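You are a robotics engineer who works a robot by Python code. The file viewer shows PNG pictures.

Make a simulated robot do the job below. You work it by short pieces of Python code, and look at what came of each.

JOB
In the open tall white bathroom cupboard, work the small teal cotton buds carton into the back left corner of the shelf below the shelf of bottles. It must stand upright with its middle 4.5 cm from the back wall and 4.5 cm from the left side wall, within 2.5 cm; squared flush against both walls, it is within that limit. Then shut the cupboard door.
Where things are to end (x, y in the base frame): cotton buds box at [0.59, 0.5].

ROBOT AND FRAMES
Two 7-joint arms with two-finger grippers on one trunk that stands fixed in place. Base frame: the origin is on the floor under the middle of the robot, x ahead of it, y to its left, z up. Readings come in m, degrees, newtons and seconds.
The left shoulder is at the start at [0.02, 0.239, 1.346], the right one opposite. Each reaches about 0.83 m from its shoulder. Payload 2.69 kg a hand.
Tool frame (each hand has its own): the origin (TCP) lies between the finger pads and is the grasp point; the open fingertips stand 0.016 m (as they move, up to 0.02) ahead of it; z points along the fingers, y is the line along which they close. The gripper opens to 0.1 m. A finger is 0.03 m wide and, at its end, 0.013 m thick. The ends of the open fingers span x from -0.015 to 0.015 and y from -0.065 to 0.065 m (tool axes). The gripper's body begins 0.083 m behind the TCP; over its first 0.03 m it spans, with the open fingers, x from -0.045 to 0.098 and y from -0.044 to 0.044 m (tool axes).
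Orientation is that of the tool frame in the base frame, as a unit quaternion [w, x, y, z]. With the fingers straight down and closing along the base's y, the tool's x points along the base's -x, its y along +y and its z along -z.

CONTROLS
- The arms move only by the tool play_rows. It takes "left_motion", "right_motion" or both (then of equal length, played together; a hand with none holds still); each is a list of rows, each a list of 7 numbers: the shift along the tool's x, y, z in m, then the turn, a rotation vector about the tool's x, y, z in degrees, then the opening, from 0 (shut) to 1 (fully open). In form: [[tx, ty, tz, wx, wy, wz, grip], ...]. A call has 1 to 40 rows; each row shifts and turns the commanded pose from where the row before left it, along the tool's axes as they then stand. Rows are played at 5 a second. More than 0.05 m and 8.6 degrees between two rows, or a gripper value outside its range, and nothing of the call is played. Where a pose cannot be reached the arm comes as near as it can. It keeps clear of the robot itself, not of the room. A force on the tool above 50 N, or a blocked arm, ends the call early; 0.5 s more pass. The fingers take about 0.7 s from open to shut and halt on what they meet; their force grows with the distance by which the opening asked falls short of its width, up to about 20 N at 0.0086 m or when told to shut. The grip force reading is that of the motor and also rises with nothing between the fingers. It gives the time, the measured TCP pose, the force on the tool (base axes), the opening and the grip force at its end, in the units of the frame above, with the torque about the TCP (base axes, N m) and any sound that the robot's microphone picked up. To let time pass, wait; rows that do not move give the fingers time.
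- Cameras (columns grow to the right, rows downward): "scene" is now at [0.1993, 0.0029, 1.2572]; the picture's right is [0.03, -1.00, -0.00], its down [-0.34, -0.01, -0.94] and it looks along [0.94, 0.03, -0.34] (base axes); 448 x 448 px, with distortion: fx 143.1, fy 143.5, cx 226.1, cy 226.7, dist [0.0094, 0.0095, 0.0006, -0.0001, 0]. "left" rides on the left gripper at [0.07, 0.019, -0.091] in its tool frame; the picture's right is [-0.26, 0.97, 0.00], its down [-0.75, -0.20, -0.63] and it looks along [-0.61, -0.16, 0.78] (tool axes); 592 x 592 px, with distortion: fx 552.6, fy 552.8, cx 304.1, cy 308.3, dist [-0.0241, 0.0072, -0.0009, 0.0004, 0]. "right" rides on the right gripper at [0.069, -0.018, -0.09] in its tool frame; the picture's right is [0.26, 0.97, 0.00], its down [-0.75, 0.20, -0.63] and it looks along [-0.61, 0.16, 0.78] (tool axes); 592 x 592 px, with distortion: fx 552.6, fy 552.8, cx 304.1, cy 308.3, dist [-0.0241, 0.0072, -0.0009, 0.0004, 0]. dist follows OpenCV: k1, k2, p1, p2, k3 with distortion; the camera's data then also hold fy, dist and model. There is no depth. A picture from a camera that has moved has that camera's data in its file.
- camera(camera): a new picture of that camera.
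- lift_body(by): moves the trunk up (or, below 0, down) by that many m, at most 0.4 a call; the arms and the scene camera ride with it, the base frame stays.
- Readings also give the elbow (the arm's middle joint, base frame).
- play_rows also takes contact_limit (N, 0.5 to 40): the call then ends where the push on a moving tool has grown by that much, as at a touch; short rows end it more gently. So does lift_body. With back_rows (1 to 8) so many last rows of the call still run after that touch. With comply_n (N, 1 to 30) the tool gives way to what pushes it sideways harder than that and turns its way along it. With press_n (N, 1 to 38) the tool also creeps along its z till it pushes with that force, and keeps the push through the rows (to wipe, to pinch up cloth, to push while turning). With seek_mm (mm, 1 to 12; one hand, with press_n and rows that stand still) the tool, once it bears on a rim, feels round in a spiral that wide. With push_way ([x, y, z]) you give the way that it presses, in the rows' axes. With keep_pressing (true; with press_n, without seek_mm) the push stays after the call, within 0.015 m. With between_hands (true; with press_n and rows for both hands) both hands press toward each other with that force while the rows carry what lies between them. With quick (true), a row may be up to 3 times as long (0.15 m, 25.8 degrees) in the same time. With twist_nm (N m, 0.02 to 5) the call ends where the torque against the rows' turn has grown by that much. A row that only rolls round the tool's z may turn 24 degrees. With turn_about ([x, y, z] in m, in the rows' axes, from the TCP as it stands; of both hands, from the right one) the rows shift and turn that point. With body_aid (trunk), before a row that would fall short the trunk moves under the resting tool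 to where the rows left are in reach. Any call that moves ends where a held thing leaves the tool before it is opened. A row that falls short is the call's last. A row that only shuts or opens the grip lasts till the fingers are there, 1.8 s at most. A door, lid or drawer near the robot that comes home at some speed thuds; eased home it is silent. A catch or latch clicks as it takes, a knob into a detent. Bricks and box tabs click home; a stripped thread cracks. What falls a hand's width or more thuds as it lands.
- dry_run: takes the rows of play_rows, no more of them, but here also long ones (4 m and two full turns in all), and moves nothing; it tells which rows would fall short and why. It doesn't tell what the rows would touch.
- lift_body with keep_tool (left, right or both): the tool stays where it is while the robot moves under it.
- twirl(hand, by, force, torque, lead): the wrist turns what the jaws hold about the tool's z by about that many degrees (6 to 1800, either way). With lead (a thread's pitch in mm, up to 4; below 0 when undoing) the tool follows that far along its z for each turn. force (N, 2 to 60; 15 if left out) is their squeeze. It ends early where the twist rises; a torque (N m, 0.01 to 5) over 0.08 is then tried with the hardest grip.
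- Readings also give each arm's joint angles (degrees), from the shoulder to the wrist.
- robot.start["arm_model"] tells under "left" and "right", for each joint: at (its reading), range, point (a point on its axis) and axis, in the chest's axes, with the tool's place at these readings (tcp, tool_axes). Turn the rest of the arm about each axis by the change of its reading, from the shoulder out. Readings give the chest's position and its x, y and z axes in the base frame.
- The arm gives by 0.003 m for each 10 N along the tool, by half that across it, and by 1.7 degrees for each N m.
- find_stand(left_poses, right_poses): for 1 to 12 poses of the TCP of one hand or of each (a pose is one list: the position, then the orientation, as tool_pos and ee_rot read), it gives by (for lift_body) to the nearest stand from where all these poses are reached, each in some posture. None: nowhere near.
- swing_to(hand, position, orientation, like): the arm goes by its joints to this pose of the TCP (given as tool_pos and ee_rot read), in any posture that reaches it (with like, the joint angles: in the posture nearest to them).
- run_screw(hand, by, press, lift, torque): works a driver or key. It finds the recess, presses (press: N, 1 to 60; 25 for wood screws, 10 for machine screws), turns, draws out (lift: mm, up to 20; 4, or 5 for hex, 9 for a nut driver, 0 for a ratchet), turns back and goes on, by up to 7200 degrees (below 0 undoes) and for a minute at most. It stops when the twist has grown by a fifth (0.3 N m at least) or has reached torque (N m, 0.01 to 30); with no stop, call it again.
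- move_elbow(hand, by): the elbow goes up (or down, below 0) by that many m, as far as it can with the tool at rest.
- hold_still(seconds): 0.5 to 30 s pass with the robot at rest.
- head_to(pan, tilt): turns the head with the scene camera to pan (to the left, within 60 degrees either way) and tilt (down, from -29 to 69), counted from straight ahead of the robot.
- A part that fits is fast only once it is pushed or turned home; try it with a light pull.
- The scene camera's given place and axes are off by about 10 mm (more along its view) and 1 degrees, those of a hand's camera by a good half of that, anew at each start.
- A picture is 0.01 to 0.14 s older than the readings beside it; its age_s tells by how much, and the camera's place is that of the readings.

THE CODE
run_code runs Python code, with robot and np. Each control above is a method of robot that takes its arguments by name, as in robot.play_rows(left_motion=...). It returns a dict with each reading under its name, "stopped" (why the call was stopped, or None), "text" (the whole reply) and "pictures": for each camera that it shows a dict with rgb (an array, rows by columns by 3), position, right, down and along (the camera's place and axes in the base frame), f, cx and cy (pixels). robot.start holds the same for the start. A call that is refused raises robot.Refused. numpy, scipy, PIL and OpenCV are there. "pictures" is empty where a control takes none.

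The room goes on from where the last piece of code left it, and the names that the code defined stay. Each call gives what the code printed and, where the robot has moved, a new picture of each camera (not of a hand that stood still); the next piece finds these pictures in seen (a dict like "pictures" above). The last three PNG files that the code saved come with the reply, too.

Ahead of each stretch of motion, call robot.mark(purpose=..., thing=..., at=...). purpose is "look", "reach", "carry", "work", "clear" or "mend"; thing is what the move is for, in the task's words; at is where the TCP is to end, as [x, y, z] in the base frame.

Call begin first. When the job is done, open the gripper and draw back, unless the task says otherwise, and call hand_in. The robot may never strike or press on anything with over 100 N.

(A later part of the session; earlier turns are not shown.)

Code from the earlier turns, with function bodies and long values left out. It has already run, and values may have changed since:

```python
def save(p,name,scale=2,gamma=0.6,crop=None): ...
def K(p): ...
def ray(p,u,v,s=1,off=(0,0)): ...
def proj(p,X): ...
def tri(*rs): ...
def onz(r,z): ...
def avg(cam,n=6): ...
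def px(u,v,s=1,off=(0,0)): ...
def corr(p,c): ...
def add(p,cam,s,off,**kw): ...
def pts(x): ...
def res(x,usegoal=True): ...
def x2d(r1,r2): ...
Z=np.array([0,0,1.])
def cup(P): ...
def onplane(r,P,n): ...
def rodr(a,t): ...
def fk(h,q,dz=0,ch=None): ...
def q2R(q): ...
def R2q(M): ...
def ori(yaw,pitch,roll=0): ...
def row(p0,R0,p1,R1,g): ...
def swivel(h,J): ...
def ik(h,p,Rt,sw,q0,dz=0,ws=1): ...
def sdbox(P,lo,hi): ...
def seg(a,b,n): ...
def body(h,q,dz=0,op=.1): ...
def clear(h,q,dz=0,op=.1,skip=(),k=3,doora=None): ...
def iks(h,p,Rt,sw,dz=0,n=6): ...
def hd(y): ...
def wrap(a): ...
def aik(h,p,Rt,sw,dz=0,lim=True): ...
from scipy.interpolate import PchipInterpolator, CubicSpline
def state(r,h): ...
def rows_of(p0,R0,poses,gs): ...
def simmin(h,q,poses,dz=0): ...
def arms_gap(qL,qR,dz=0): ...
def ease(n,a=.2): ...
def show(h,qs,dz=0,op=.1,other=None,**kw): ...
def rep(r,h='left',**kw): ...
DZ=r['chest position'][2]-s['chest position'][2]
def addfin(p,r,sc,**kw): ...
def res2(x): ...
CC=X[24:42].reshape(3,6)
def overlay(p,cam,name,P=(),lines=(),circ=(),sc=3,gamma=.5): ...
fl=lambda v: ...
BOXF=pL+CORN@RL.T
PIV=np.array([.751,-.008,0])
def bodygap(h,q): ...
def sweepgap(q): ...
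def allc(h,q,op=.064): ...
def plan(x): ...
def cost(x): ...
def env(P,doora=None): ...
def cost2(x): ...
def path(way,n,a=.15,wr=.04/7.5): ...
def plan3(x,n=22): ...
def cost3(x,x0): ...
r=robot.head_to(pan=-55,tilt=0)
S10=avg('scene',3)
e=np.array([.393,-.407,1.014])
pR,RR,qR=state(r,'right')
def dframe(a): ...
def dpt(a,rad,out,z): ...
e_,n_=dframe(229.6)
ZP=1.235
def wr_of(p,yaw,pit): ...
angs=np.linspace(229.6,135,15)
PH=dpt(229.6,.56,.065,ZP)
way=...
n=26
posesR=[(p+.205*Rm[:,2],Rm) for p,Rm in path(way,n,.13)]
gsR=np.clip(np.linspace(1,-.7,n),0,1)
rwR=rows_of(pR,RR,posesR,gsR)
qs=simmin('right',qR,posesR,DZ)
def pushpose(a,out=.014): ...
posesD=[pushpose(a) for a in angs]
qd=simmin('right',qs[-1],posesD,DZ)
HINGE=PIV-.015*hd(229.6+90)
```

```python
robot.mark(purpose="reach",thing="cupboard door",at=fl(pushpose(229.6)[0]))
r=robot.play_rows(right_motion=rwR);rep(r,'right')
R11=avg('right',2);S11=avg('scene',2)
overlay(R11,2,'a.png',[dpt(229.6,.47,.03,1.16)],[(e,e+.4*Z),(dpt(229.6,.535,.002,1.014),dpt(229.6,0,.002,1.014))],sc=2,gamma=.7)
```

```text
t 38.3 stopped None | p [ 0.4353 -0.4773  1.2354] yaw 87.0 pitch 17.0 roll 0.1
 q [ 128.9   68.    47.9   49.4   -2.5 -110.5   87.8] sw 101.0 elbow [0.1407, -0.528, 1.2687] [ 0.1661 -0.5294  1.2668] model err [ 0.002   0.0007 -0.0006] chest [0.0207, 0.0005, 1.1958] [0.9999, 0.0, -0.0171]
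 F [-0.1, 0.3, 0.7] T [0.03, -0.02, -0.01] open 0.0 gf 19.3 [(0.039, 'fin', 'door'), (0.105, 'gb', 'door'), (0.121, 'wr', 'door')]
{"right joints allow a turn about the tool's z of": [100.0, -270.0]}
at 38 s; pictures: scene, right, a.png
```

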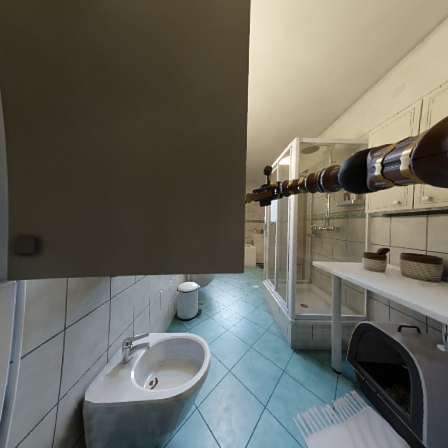

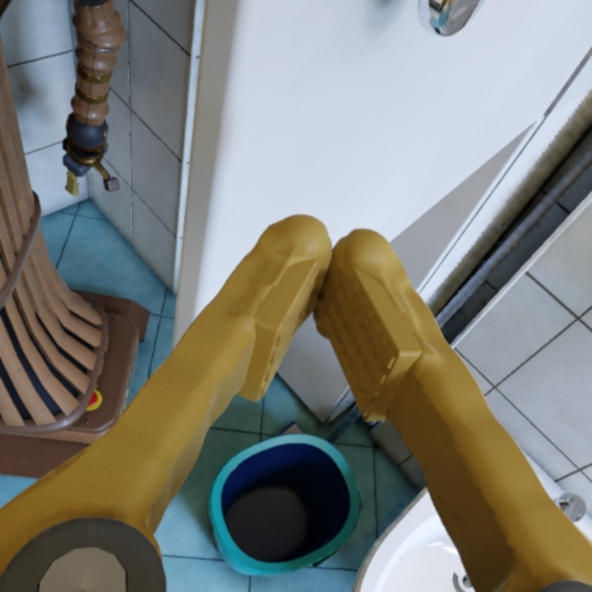

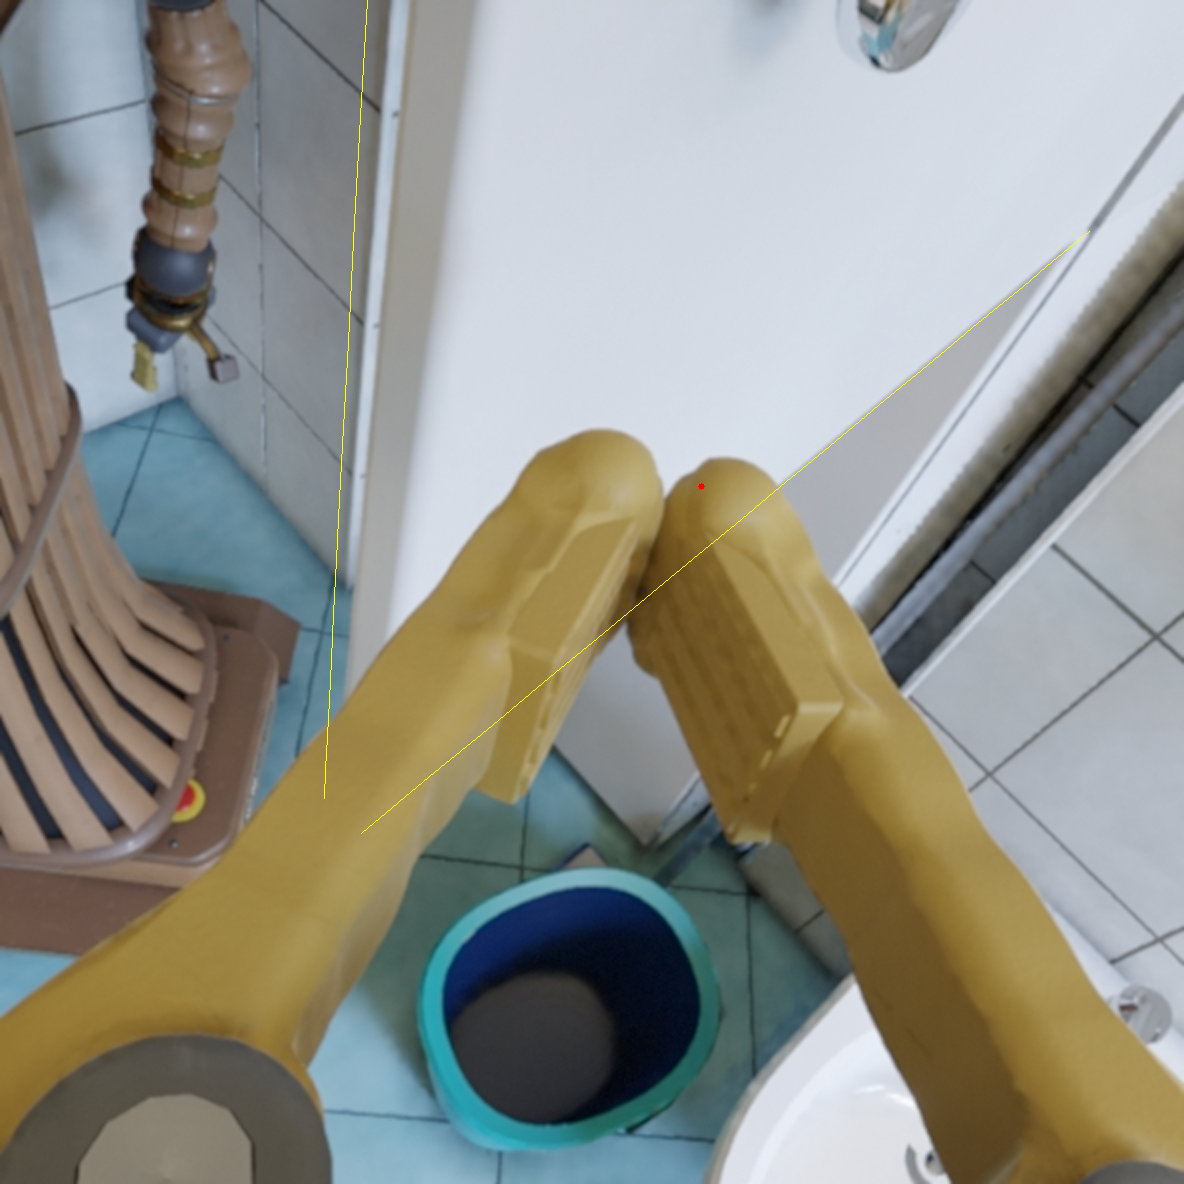

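```python
Rc11=corr(R11,CC[2])
for out in (.02,.03,.04):
    for uv in((905,0),(890,70)):
        k=onplane(ray(Rc11,*uv,2),dpt(229.6,0,out,0),n_);print(out,uv,k,(k-PIV)@e_)
for uv in((478,0),(392,600)):
    k=onplane(ray(Rc11,*uv,2),dpt(229.6,.535,0,0),e_);print('outer edge',k,(k-PIV)@n_)
for uv in((412,0),(352,600)):
    k=onplane(ray(Rc11,*uv,2),dpt(229.6,.535,0,0),e_);print('inner edge',k,(k-PIV)@n_)
print('door moved?',np.abs(S11['rgb'][220:270,235:255].mean((0,2))-S10['rgb'][220:270,235:255].mean((0,2))).max())
ZP=1.32
pR,RR,qR=state(r,'right')
posesD=[pushpose(a) for a in angs]
qd=simmin('right',qR,posesD,DZ)
for q,a in zip(qd,angs):
    HINGE=PIV-.015*hd(a+90);print(round(a),end=' ');show('right',[q],DZ,0,doora=a,skip=('fin',))
HINGE=PIV-.015*hd(229.6+90)
print([float(bodygap('right',q)) for q in qd])
print(robot.dry_run(right_motion=rows_of(pR,RR,posesD,0))['text'])
```

```text
0.02 (905, 0) [ 0.4723 -0.3663  1.2608] 0.4534683010452927
0.02 (890, 70) [ 0.477  -0.3608  1.2468] 0.44626356231616693
0.03 (905, 0) [ 0.4635 -0.3921  1.272 ] 0.47887507357321624
0.03 (890, 70) [ 0.4675 -0.3874  1.2599] 0.4726942549982219
0.04 (905, 0) [ 0.4546 -0.418   1.2831] 0.50428184610114
0.04 (890, 70) [ 0.458  -0.414   1.2731] 0.4991249476802771
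outer edge [ 0.4069 -0.4177  1.2709] 0.0034758721941624054
outer edge [ 0.4061 -0.417   1.1432] 0.0024640271773396774
inner edge [ 0.3988 -0.4108  1.2653] -0.007098790249552665
inner edge [ 0.3972 -0.4094  1.1294] -0.009221196697404095
door moved? 3.907777777777781
230 [ 0.458 -0.383  1.322] [ 134.   58.   52.   54.    3. -108.   98.] 100 pitch 17 roll 0 [(0.021, 'gb', 'door'), (0.05, 'wr', 'door')] 
223 [ 0.421 -0.342  1.322] [142.  65.  51.  73.   0. -97. 102.] 94 pitch 17 roll 0 [(0.031, 'gb', 'door'), (0.06, 'wr', 'door')] 
216 [ 0.39  -0.297  1.322] [146.  70.  51.  88.  -1. -89. 106.] 90 pitch 17 roll 0 [(0.041, 'gb', 'door'), (0.069, 'wr', 'door')] 
209 [ 0.364 -0.25   1.322] [149.  71.  52.  99.  -1. -80. 109.] 90 pitch 17 roll 0 [(0.05, 'gb', 'door'), (0.075, 'wr', 'door')] 
203 [ 0.345 -0.2    1.322] [150.  70.  53. 108.   0. -72. 111.] 92 pitch 17 roll 0 [(0.058, 'gb', 'door'), (0.079, 'wr', 'door')] 
196 [ 0.332 -0.149  1.322] [150.  66.  55. 114.   3. -63. 110.] 96 pitch 17 roll 0 [(0.065, 'gb', 'door'), (0.081, 'wr', 'door')] 
189 [ 0.324 -0.098  1.322] [148.  60.  57. 118.   7. -54. 109.] 101 pitch 17 roll 0 [(0.068, 'gb', 'door'), (0.082, 'wr', 'door')] 
182 [ 0.323 -0.047  1.322] [146.  53.  60. 119.  10. -45. 108.] 108 pitch 17 roll 0 [(0.062, 'gb', 'door'), (0.081, 'wr', 'door')] 
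176 [0.328 0.003 1.322] [143.  45.  64. 119.  14. -37. 107.] 113 pitch 17 roll 0 [(0.058, 'gb', 'door'), (0.079, 'wr', 'door')] 
169 [0.339 0.052 1.322] [141.  37.  66. 116.  16. -29. 107.] 118 pitch 17 roll 0 [(0.053, 'gb', 'door'), (0.077, 'wr', 'door')] 
162 [0.354 0.098 1.322] [139.  29.  68. 111.  18. -24. 107.] 122 pitch 17 roll 0 [(0.048, 'gb', 'door'), (0.074, 'wr', 'door')] 
155 [0.375 0.142 1.322] [137.  21.  69. 105.  19. -20. 108.] 125 pitch 17 roll 0 [(0.044, 'gb', 'door'), (0.071, 'wr', 'door')] 
149 [0.401 0.182 1.322] [136.  13.  69.  97.  20. -17. 110.] 129 pitch 17 roll 0 [(0.04, 'gb', 'door'), (0.068, 'wr', 'door')] 
142 [0.431 0.218 1.322] [136.   6.  67.  88.  21. -16. 112.] 132 pitch 17 roll 0 [(0.037, 'gb', 'door'), (0.065, 'wr', 'door')] 
135 [0.464 0.25  1.322] [135.  -2.  65.  77.  22. -17. 114.] 136 pitch 17 roll 0 [(0.032, 'gb', 'door'), (0.061, 'wr', 'door')] 
[0.146, 0.155, 0.16, 0.149, 0.108, 0.088, 0.081, 0.08, 0.085, 0.095, 0.09, 0.073, 0.055, 0.037, 0.019]
rows 15 max step 0.1305 8.0
every row is in reach
at 38 s; pictures: scene
```

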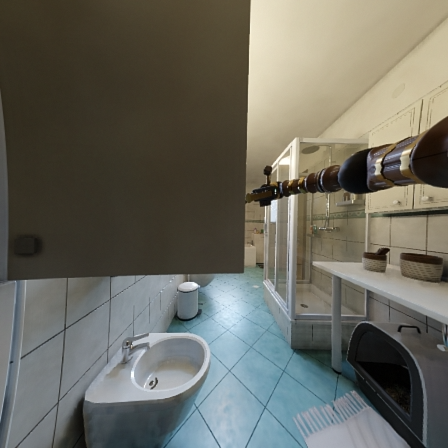

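```python
for uv in((18,0),(0,35),(0,130),(80,420),(100,0),(200,0)):
    rr=ray(Rc11,*uv,2);print(uv,[onplane(rr,np.array([0,y,0.]),np.array([0,1.,0])).round(3) for y in(-.12,0,.12,.25)])
print('head cam to pivot',np.linalg.norm((corr(S11,CC[0])['position']-PIV)[:2]))
ZP=1.345
def pushpose(a,out=.012):
    rad=np.interp(a,[135,229.6],[.375,.47]);yaw=PchipInterpolator([130,135,160,190,229.6,235],[76,78,91,99,92,90])(a)
    Rm=ori(yaw,17);return dpt(a,rad,out,ZP)-.008*Rm[:,2],Rm
p0=pushpose(232)[0]
sp=CubicSpline([0,.6,1],[pR,[.447,-.458,1.32],p0],bc_type='natural')
posesA=[(sp(t),ori(87+4.2*t,17)) for t in(.1,.28,.48,.68,.85,1)]+[pushpose(a) for a in(230.2,228.7,227,224.8,222.3,219.6,216.8,214,211.2,208.4,205.6,203,200.7,199,198)]
rwA=rows_of(pR,RR,posesA,0);KN=np.array([.465,-.39,1.278])
print([round(float(min(np.linalg.norm(P-KN,axis=1).min()-rad for P,rad in body('right',q,DZ,0).values())-.017),3) for q in simmin('right',qR,posesA[:8],DZ)])
print(robot.dry_run(right_motion=rwA+rows_of(*posesA[-1],[pushpose(a) for a in np.linspace(192,135,10)],0))['text'])
```

```text
(18, 0) [array([ 0.226, -0.12 ,  1.072]), array([0.174, 0.   , 0.997]), array([0.123, 0.12 , 0.922]), array([0.067, 0.25 , 0.841])]
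(0, 35) [array([ 0.216, -0.12 ,  1.056]), array([0.162, 0.   , 0.976]), array([0.107, 0.12 , 0.896]), array([0.048, 0.25 , 0.81 ])]
(0, 130) [array([ 0.207, -0.12 ,  1.011]), array([0.15 , 0.   , 0.919]), array([0.093, 0.12 , 0.827]), array([0.032, 0.25 , 0.727])]
(80, 420) [array([ 0.213, -0.12 ,  0.83 ]), array([0.158, 0.   , 0.688]), array([0.103, 0.12 , 0.545]), array([0.043, 0.25 , 0.39 ])]
(100, 0) [array([ 0.257, -0.12 ,  1.08 ]), array([0.214, 0.   , 1.007]), array([0.172, 0.12 , 0.934]), array([0.125, 0.25 , 0.855])]
(200, 0) [array([ 0.295, -0.12 ,  1.089]), array([0.263, 0.   , 1.019]), array([0.231, 0.12 , 0.949]), array([0.196, 0.25 , 0.873])]
head cam to pivot 0.5954506497018743
rows 21 max step 0.0313 0.84
[0.053, 0.05, 0.052, 0.039, 0.029, 0.034, 0.037, 0.04]
rows 10 max step 0.0477 3.65
right hand would fall short: row 2, 3 (row 2: joint 6 at its end (1 is at the shoulder); short by 0.023 m and 1.0 degrees; another posture of the arm reaches the last pose; with body_aid the robot looks for a place from which the rows are in reach)
at 38 s; pictures: scene
```

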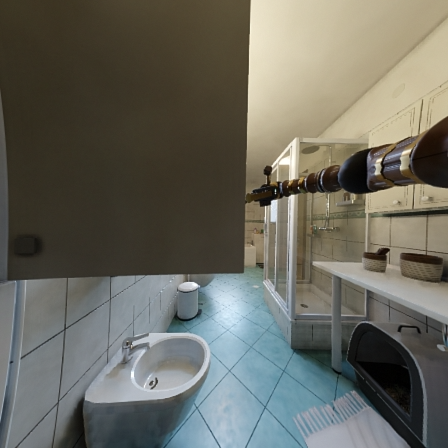

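```python
def pushpose(a,out=.012):
    rad=np.interp(a,[135,229.6],[.375,.475]);yaw=PchipInterpolator([130,135,160,190,229.6,235],[76,78,90,97,88,85])(a)
    Rm=ori(yaw,13);return dpt(a,rad,out,ZP)-.008*Rm[:,2],Rm
p0=pushpose(232)[0]
sp=CubicSpline([0,.6,1],[pR,[.44,-.452,1.318],p0],bc_type='natural')
posesA=[(sp(t),ori(87-4*np.sin(np.pi*t),17-4*min(1,2*t))) for t in(.1,.28,.48,.68,.85,1)]+[pushpose(a) for a in(230.2,228.7,227,224.8,222.3,219.6,216.8,214,211.2,208.4,205.6,202.8,200,197.5,195.5,194.3)]
rwA=rows_of(pR,RR,posesA,0);qs=simmin('right',qR,posesA[:8],DZ)
kc=[round(float(min(np.linalg.norm(P-KN,axis=1).min()-rad for P,rad in body('right',q,DZ,0).values())-.017),3) for q in qs];print(kc);show('right',qs,DZ,0)
txt=robot.dry_run(right_motion=rwA+rows_of(*posesA[-1],[pushpose(a) for a in np.linspace(190,135,10)],0))['text'];print(txt)
if txt=='every row is in reach' and min(kc)>.02:
    robot.mark(purpose="work",thing="cupboard door",at=fl(pushpose(135)[0]))
    r=robot.play_rows(right_motion=rwA);rep(r,'right')
```

```text
rows 22 max step 0.0288 2.34
[0.052, 0.048, 0.045, 0.033, 0.028, 0.035, 0.036, 0.039]
[ 0.434 -0.476  1.251] [ 132.   69.   48.   51.   -3. -109.   91.] 98 pitch 16 roll 0 [(0.037, 'fin', 'door'), (0.105, 'gb', 'door')] 
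[ 0.433 -0.472  1.278] [ 135.   70.   49.   52.   -2. -108.   96.] 95 pitch 15 roll 0 [(0.033, 'fin', 'door'), (0.103, 'gb', 'door')] 
[ 0.436 -0.462  1.305] [ 138.   69.   50.   53.   -1. -106.   99.] 93 pitch 13 roll 0 [(0.027, 'fin', 'door'), (0.095, 'gb', 'door')] 
[ 0.444 -0.443  1.325] [ 138.   67.   50.   53.    1. -104.  102.] 93 pitch 13 roll 0 [(0.021, 'fin', 'door'), (0.076, 'gb', 'door')] 
[ 0.456 -0.42   1.338] [ 137.   63.   51.   53.    3. -103.  102.] 95 pitch 13 roll 0 [(0.015, 'fin', 'door'), (0.054, 'gb', 'door')] 
[ 0.468 -0.397  1.347] [ 136.   60.   52.   53.    5. -102.  102.] 97 pitch 13 roll 0 [(0.009, 'fin', 'door'), (0.036, 'gb', 'door')] 
[ 0.456 -0.388  1.347] [ 138.   63.   52.   58.    3. -100.  103.] 95 pitch 13 roll 0 [(-0.006, 'fin', 'door'), (0.025, 'gb', 'door')] 
[ 0.447 -0.38   1.347] [140.  64.  52.  63.   3. -98. 104.] 93 pitch 13 roll 0 [(-0.004, 'fin', 'door'), (0.017, 'gb', 'door')] 
rows 10 max step 0.0461 3.26
every row is in reach
t 43.9 stopped None | p [ 0.3312 -0.136   1.3464] yaw 96.7 pitch 12.9 roll -0.3
 q [153.2  64.7  53.1 115.3   7.6 -56.2 111.1] sw 97.0 elbow [0.1052, -0.52, 1.3349] [ 0.1325 -0.52    1.3282] model err [ 0.0025  0.0014 -0.0006] chest [0.0206, 0.0005, 1.1957] [0.9999, 0.0, -0.0171]
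 F [-0.8, 0.8, -0.1] T [0.01, 0.03, -0.01] open 0.0 gf 18.7 [(0.032, 'fore', 'door'), (0.032, 'wr', 'door'), (0.093, 'gb', 'door')]
{"right joints allow a turn about the tool's z of": [80.0, -320.0]}
at 44 s; pictures: scene, right
```

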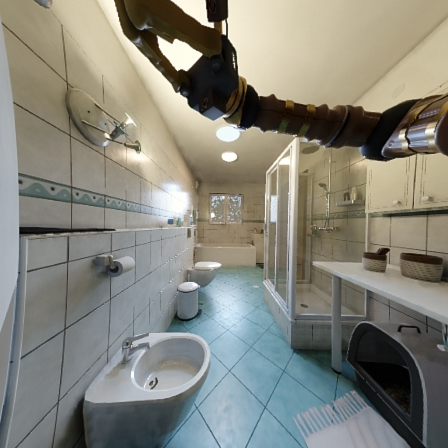

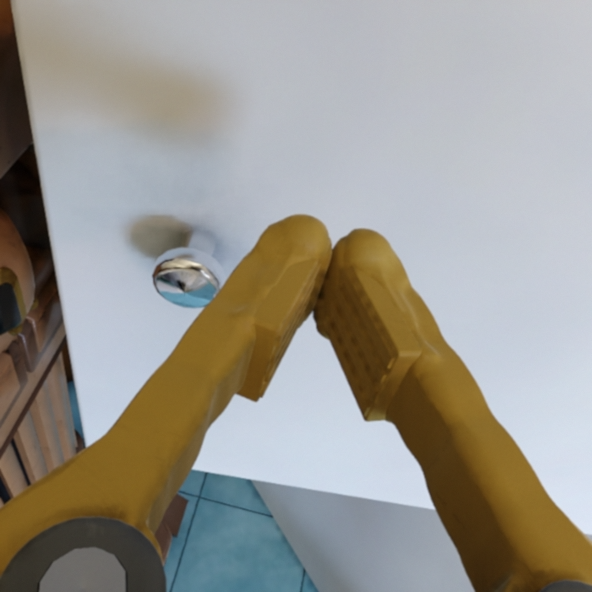

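```python
R12=corr(seen['right'],CC[2])
def dang(p,*uv):
    k=onz(ray(p,*uv),1.014)-PIV;return round(float(np.degrees(np.arctan2(k[1],k[0]))%360),1),round(float(np.linalg.norm(k[:2])),3)
print([dang(R12,*uv) for uv in((190,470),(435,510),(590,535))])
print('knob',onz(ray(R12,183,282),1.278))
```

```text
[(185.5, 0.453), (185.3, 0.247), (185.0, 0.101)]
knob [ 0.2878 -0.0822  1.278 ]
at 44 s; pictures: none, as the robot has not moved
```

```python
pR,RR,qR=state(r,'right')
st=[1.5,2.5,2.6,2.4,2.2,2.2,2.2,2.2,2.2,2.2,2.2,2.2,2.1,2.0,1.9,1.8,1.7,1.6,1.5,1.4,1.3,1.2,1.1,1.0,.9,.8,.7,.6]
aa=194.3-np.cumsum(st);print(aa[-1])
rwB=rows_of(pR,RR,[pushpose(a) for a in aa],0)
txt=robot.dry_run(right_motion=rwB)['text'];print(txt)
assert txt=='every row is in reach'
robot.mark(purpose="work",thing="cupboard door",at=fl(pushpose(135)[0]))
r=robot.play_rows(right_motion=rwB);rep(r,'right');print(r['left_wrist_force'])
```

```text
146.10000000000002
rows 28 max step 0.0197 0.7
every row is in reach
t 50.3 stopped None | p [0.4213 0.1909 1.347 ] yaw 83.8 pitch 13.3 roll 0.4
 q [137.   11.6  68.4  93.   27.5 -15.3 104.1] sw 130.0 elbow [0.2457, -0.2764, 1.4285] [ 0.2736 -0.2766  1.4194] model err [ 0.0018  0.0001 -0.0012] chest [0.0208, 0.0007, 1.1958] [0.9999, 0.0, -0.0173]
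 F [0.8, 0.0, 0.2] T [0.02, 0.02, 0.02] open 0.0 gf 19.7 [(0.092, 'fin', 'up'), (0.13, 'upper', 'door'), (0.133, 'fore', 'door')]
{"right joints allow a turn about the tool's z of": [100.0, -350.0]}
[-0.7, -0.6, -0.6]
at 50 s; pictures: scene, right
```

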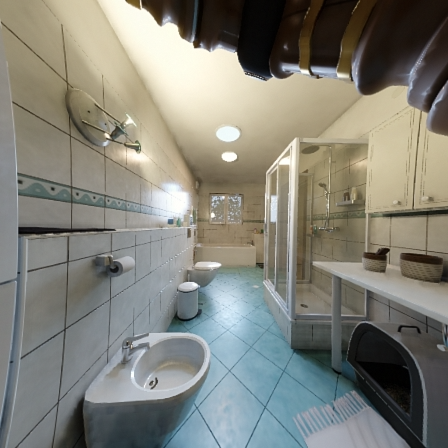

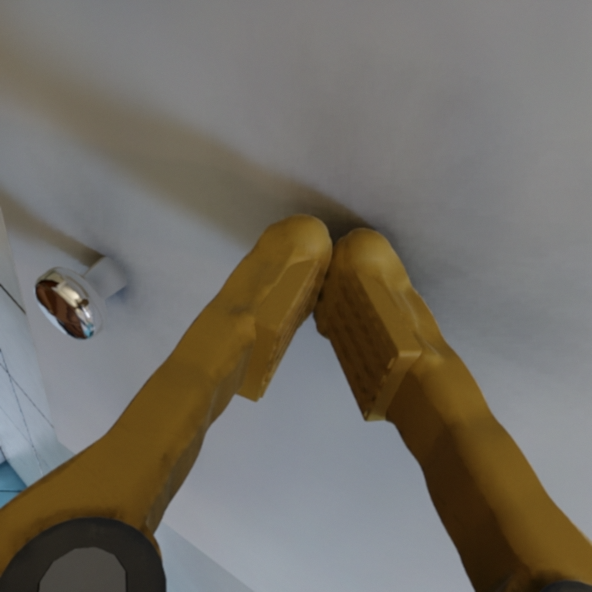

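```python
R13=corr(seen['right'],CC[2]);print([dang(R13,*uv) for uv in((165,522),(253,590),(58,440))])
pR,RR,qR=state(r,'right')
robot.mark(purpose="look",thing="cupboard door",at=fl(pR))
r=robot.head_to(pan=28,tilt=0)
pR,RR,qR=state(r,'right')
rwC=rows_of(pR,RR,[pushpose(a) for a in np.linspace(145.4,134,18)],0)
robot.mark(purpose="work",thing="cupboard door",at=fl(pushpose(135)[0]))
r=robot.play_rows(right_motion=rwC,contact_limit=6);rep(r,'right')
pR,RR,qR=state(r,'right');print('tip',cup(pR+.018*RR[:,2]))
S14=avg('scene',2);save(S14,'a.png',3,.7)
```

```text
[(145.2, 0.43), (145.2, 0.35), (145.3, 0.535)]
rows 18 max step 0.005 0.74
t 56.4 stopped stopped in row 18 (right hand): the force on the tool changed by as much as was asked; the commanded pose now lies on the row's line, as far along as the tool got | p [0.4754 0.2402 1.3464] yaw 78.2 pitch 13.0 roll -0.2
 q [134.3   0.1  66.   76.6  25.3 -15.7 110.2] sw 134.0 elbow [0.2612, -0.2128, 1.4154] [ 0.2855 -0.2122  1.4085] model err [ 0.0006  0.0012 -0.0005] chest [0.0206, 0.0003, 1.1962] [0.9999, 0.0, -0.017]
 F [-1.0, -1.1, 0.7] T [0.02, -0.01, 0.01] open 0.0 gf 19.1 [(0.019, 'fin', 'up'), (0.068, 'gb', 'up'), (0.092, 'wr', 'up')]
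{"right joints allow a turn about the tool's z of": [90.0, -350.0], 'heard': 'click', 'stopped in row 18 (right hand)': "the force on the tool changed by as much as was asked; the commanded pose now lies on the row's line, as far along as the tool got"}
tip [ 0.141  -0.0216  0.3151]
at 56 s; pictures: scene, right, a.png
```

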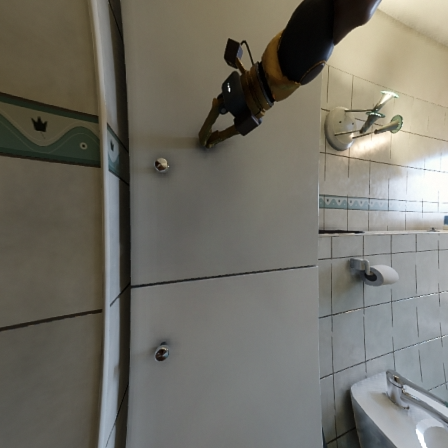

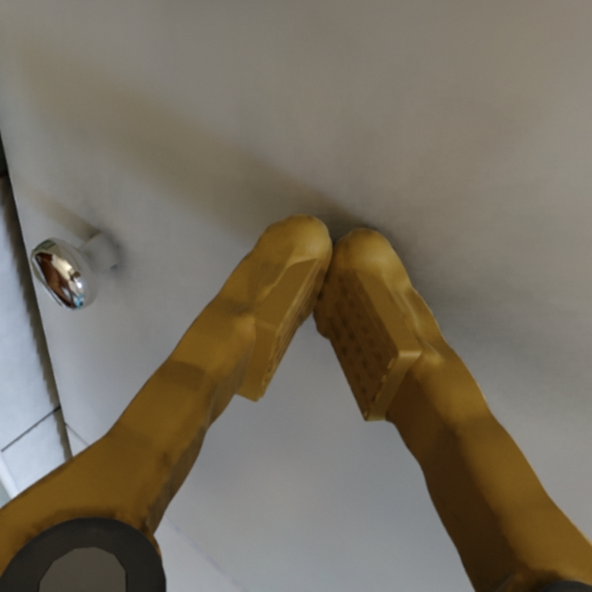

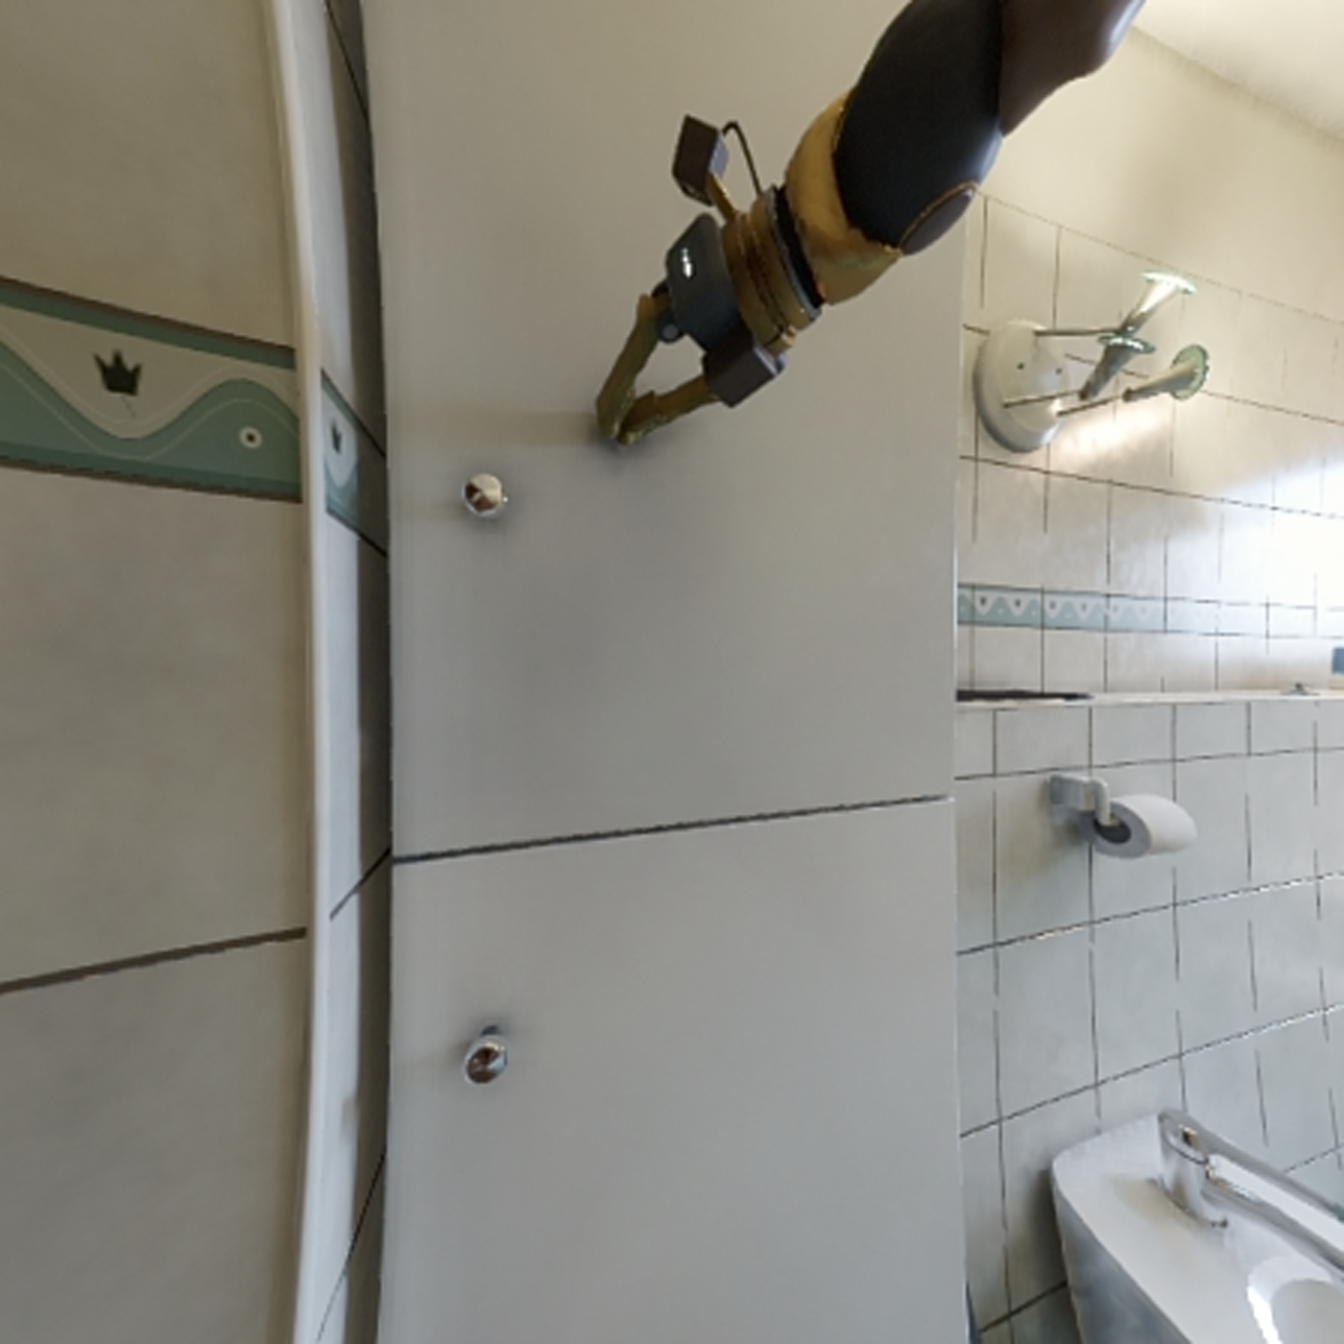

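```python
END=pR-.17*hd(66)
robot.mark(purpose="clear",thing="cupboard door",at=fl(END))
r=robot.play_rows(right_motion=rows_of(pR,RR,[(pR+(END-pR)*t,RR) for t in ease(8,.3)],[0,0,0,.2,.45,.7,.9,1]));rep(r,'right')
S15=avg('scene',2);save(S15,'a.png',3,.7)
print('door picture change',np.abs(S15['rgb'][270:300,120:200]/S15['rgb'][270:300,120:200].mean()-S14['rgb'][270:300,120:200]/S14['rgb'][270:300,120:200].mean()).mean(),'carton',BOXF[:4].mean(0))
```

```text
rows 8 max step 0.03 0.0
t 58.5 stopped None | p [0.404  0.0857 1.3478] yaw 77.7 pitch 12.6 roll -0.4
 q [143.9  29.6  64.1 111.5  25.9 -10.8 106. ] sw 125.0 elbow [0.2044, -0.3753, 1.4261] [ 0.2299 -0.3748  1.4224] model err [ 0.003   0.0002 -0.0014] chest [0.0207, 0.0005, 1.1961] [0.9999, 0.0, -0.0171]
 F [-0.4, 0.2, -0.6] T [0.01, 0.01, -0.02] open 0.0998 gf 0.0 [(0.117, 'fore', 'door'), (0.118, 'upper', 'door'), (0.151, 'fin', 'up')]
{"right joints allow a turn about the tool's z of": [100.0, -360.0]}
door picture change 0.011318788386649126 carton [0.5893 0.4955 1.0277]
at 58 s; pictures: scene, right, a.png
```

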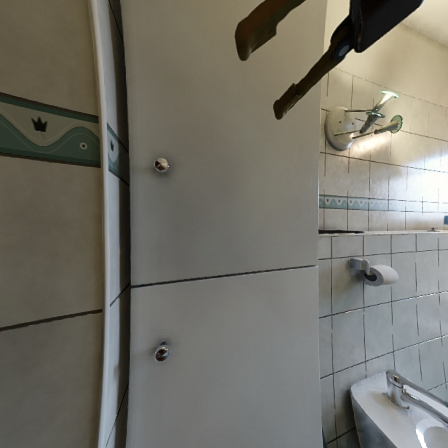

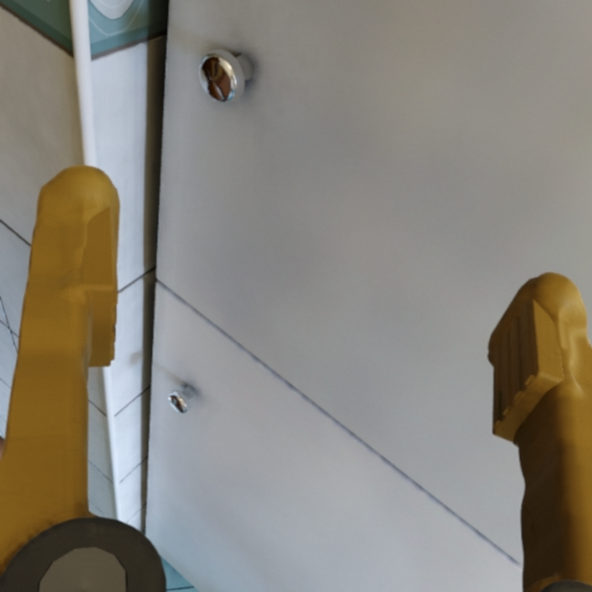

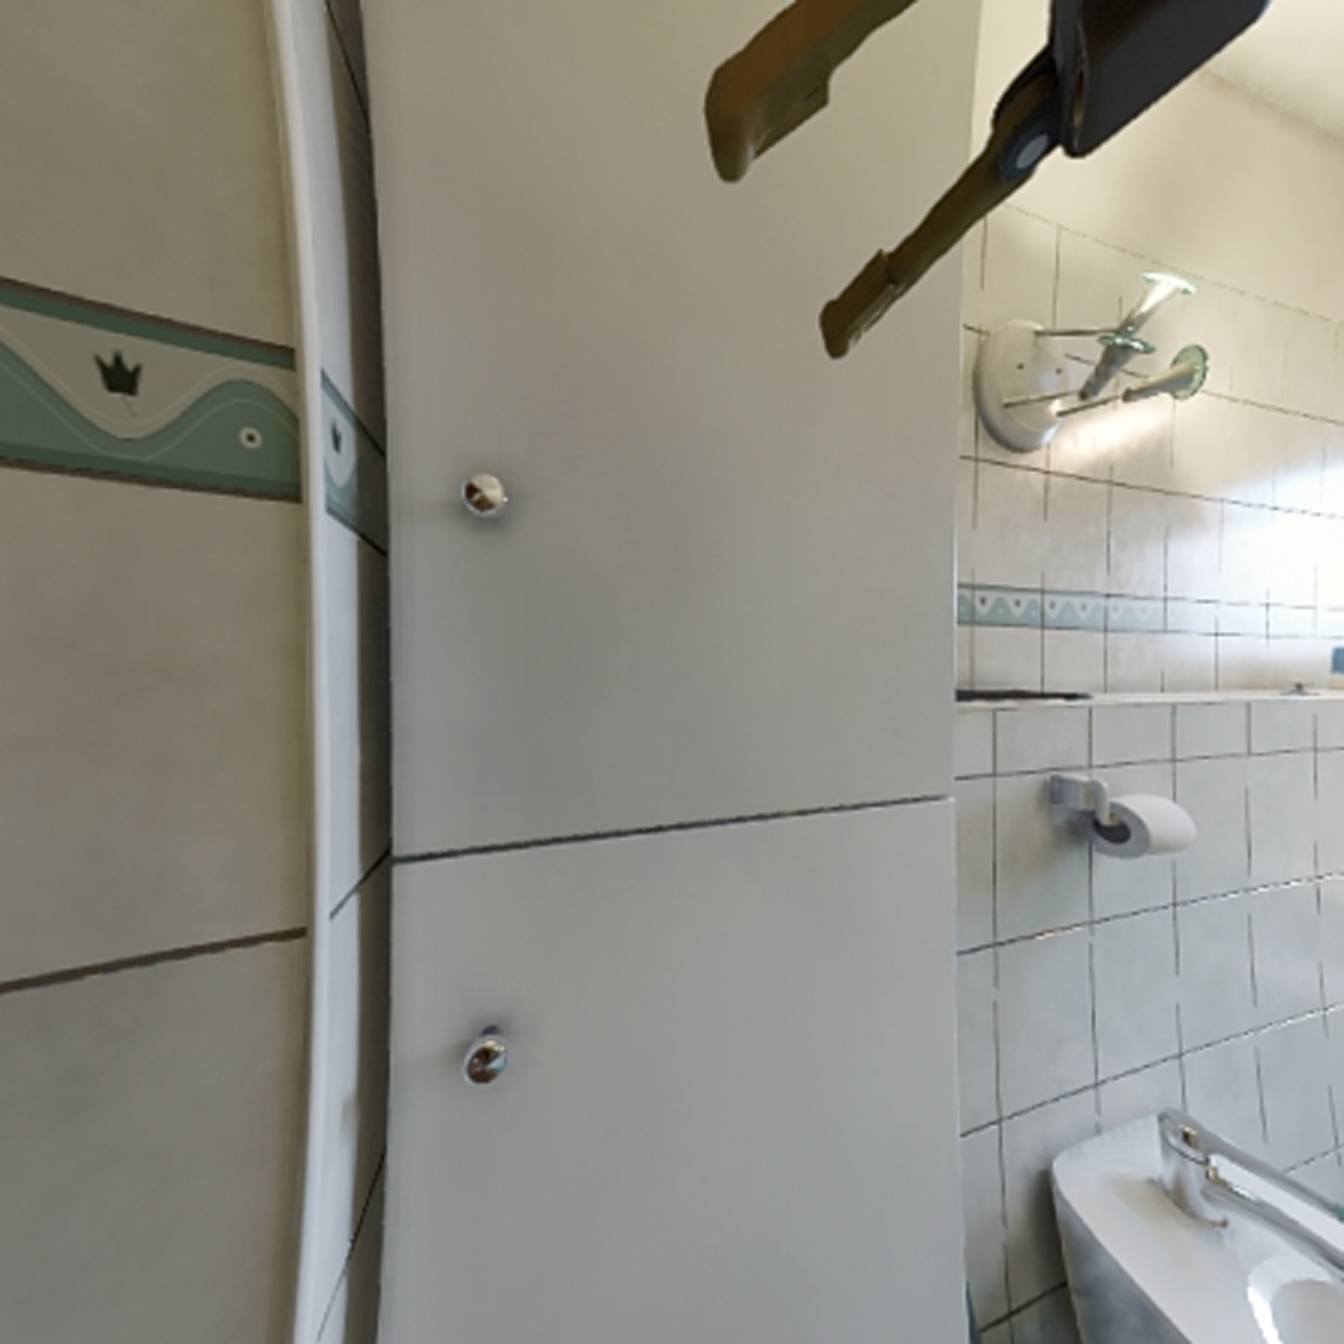

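Request:
hand_in()

```text
Handed in.
```

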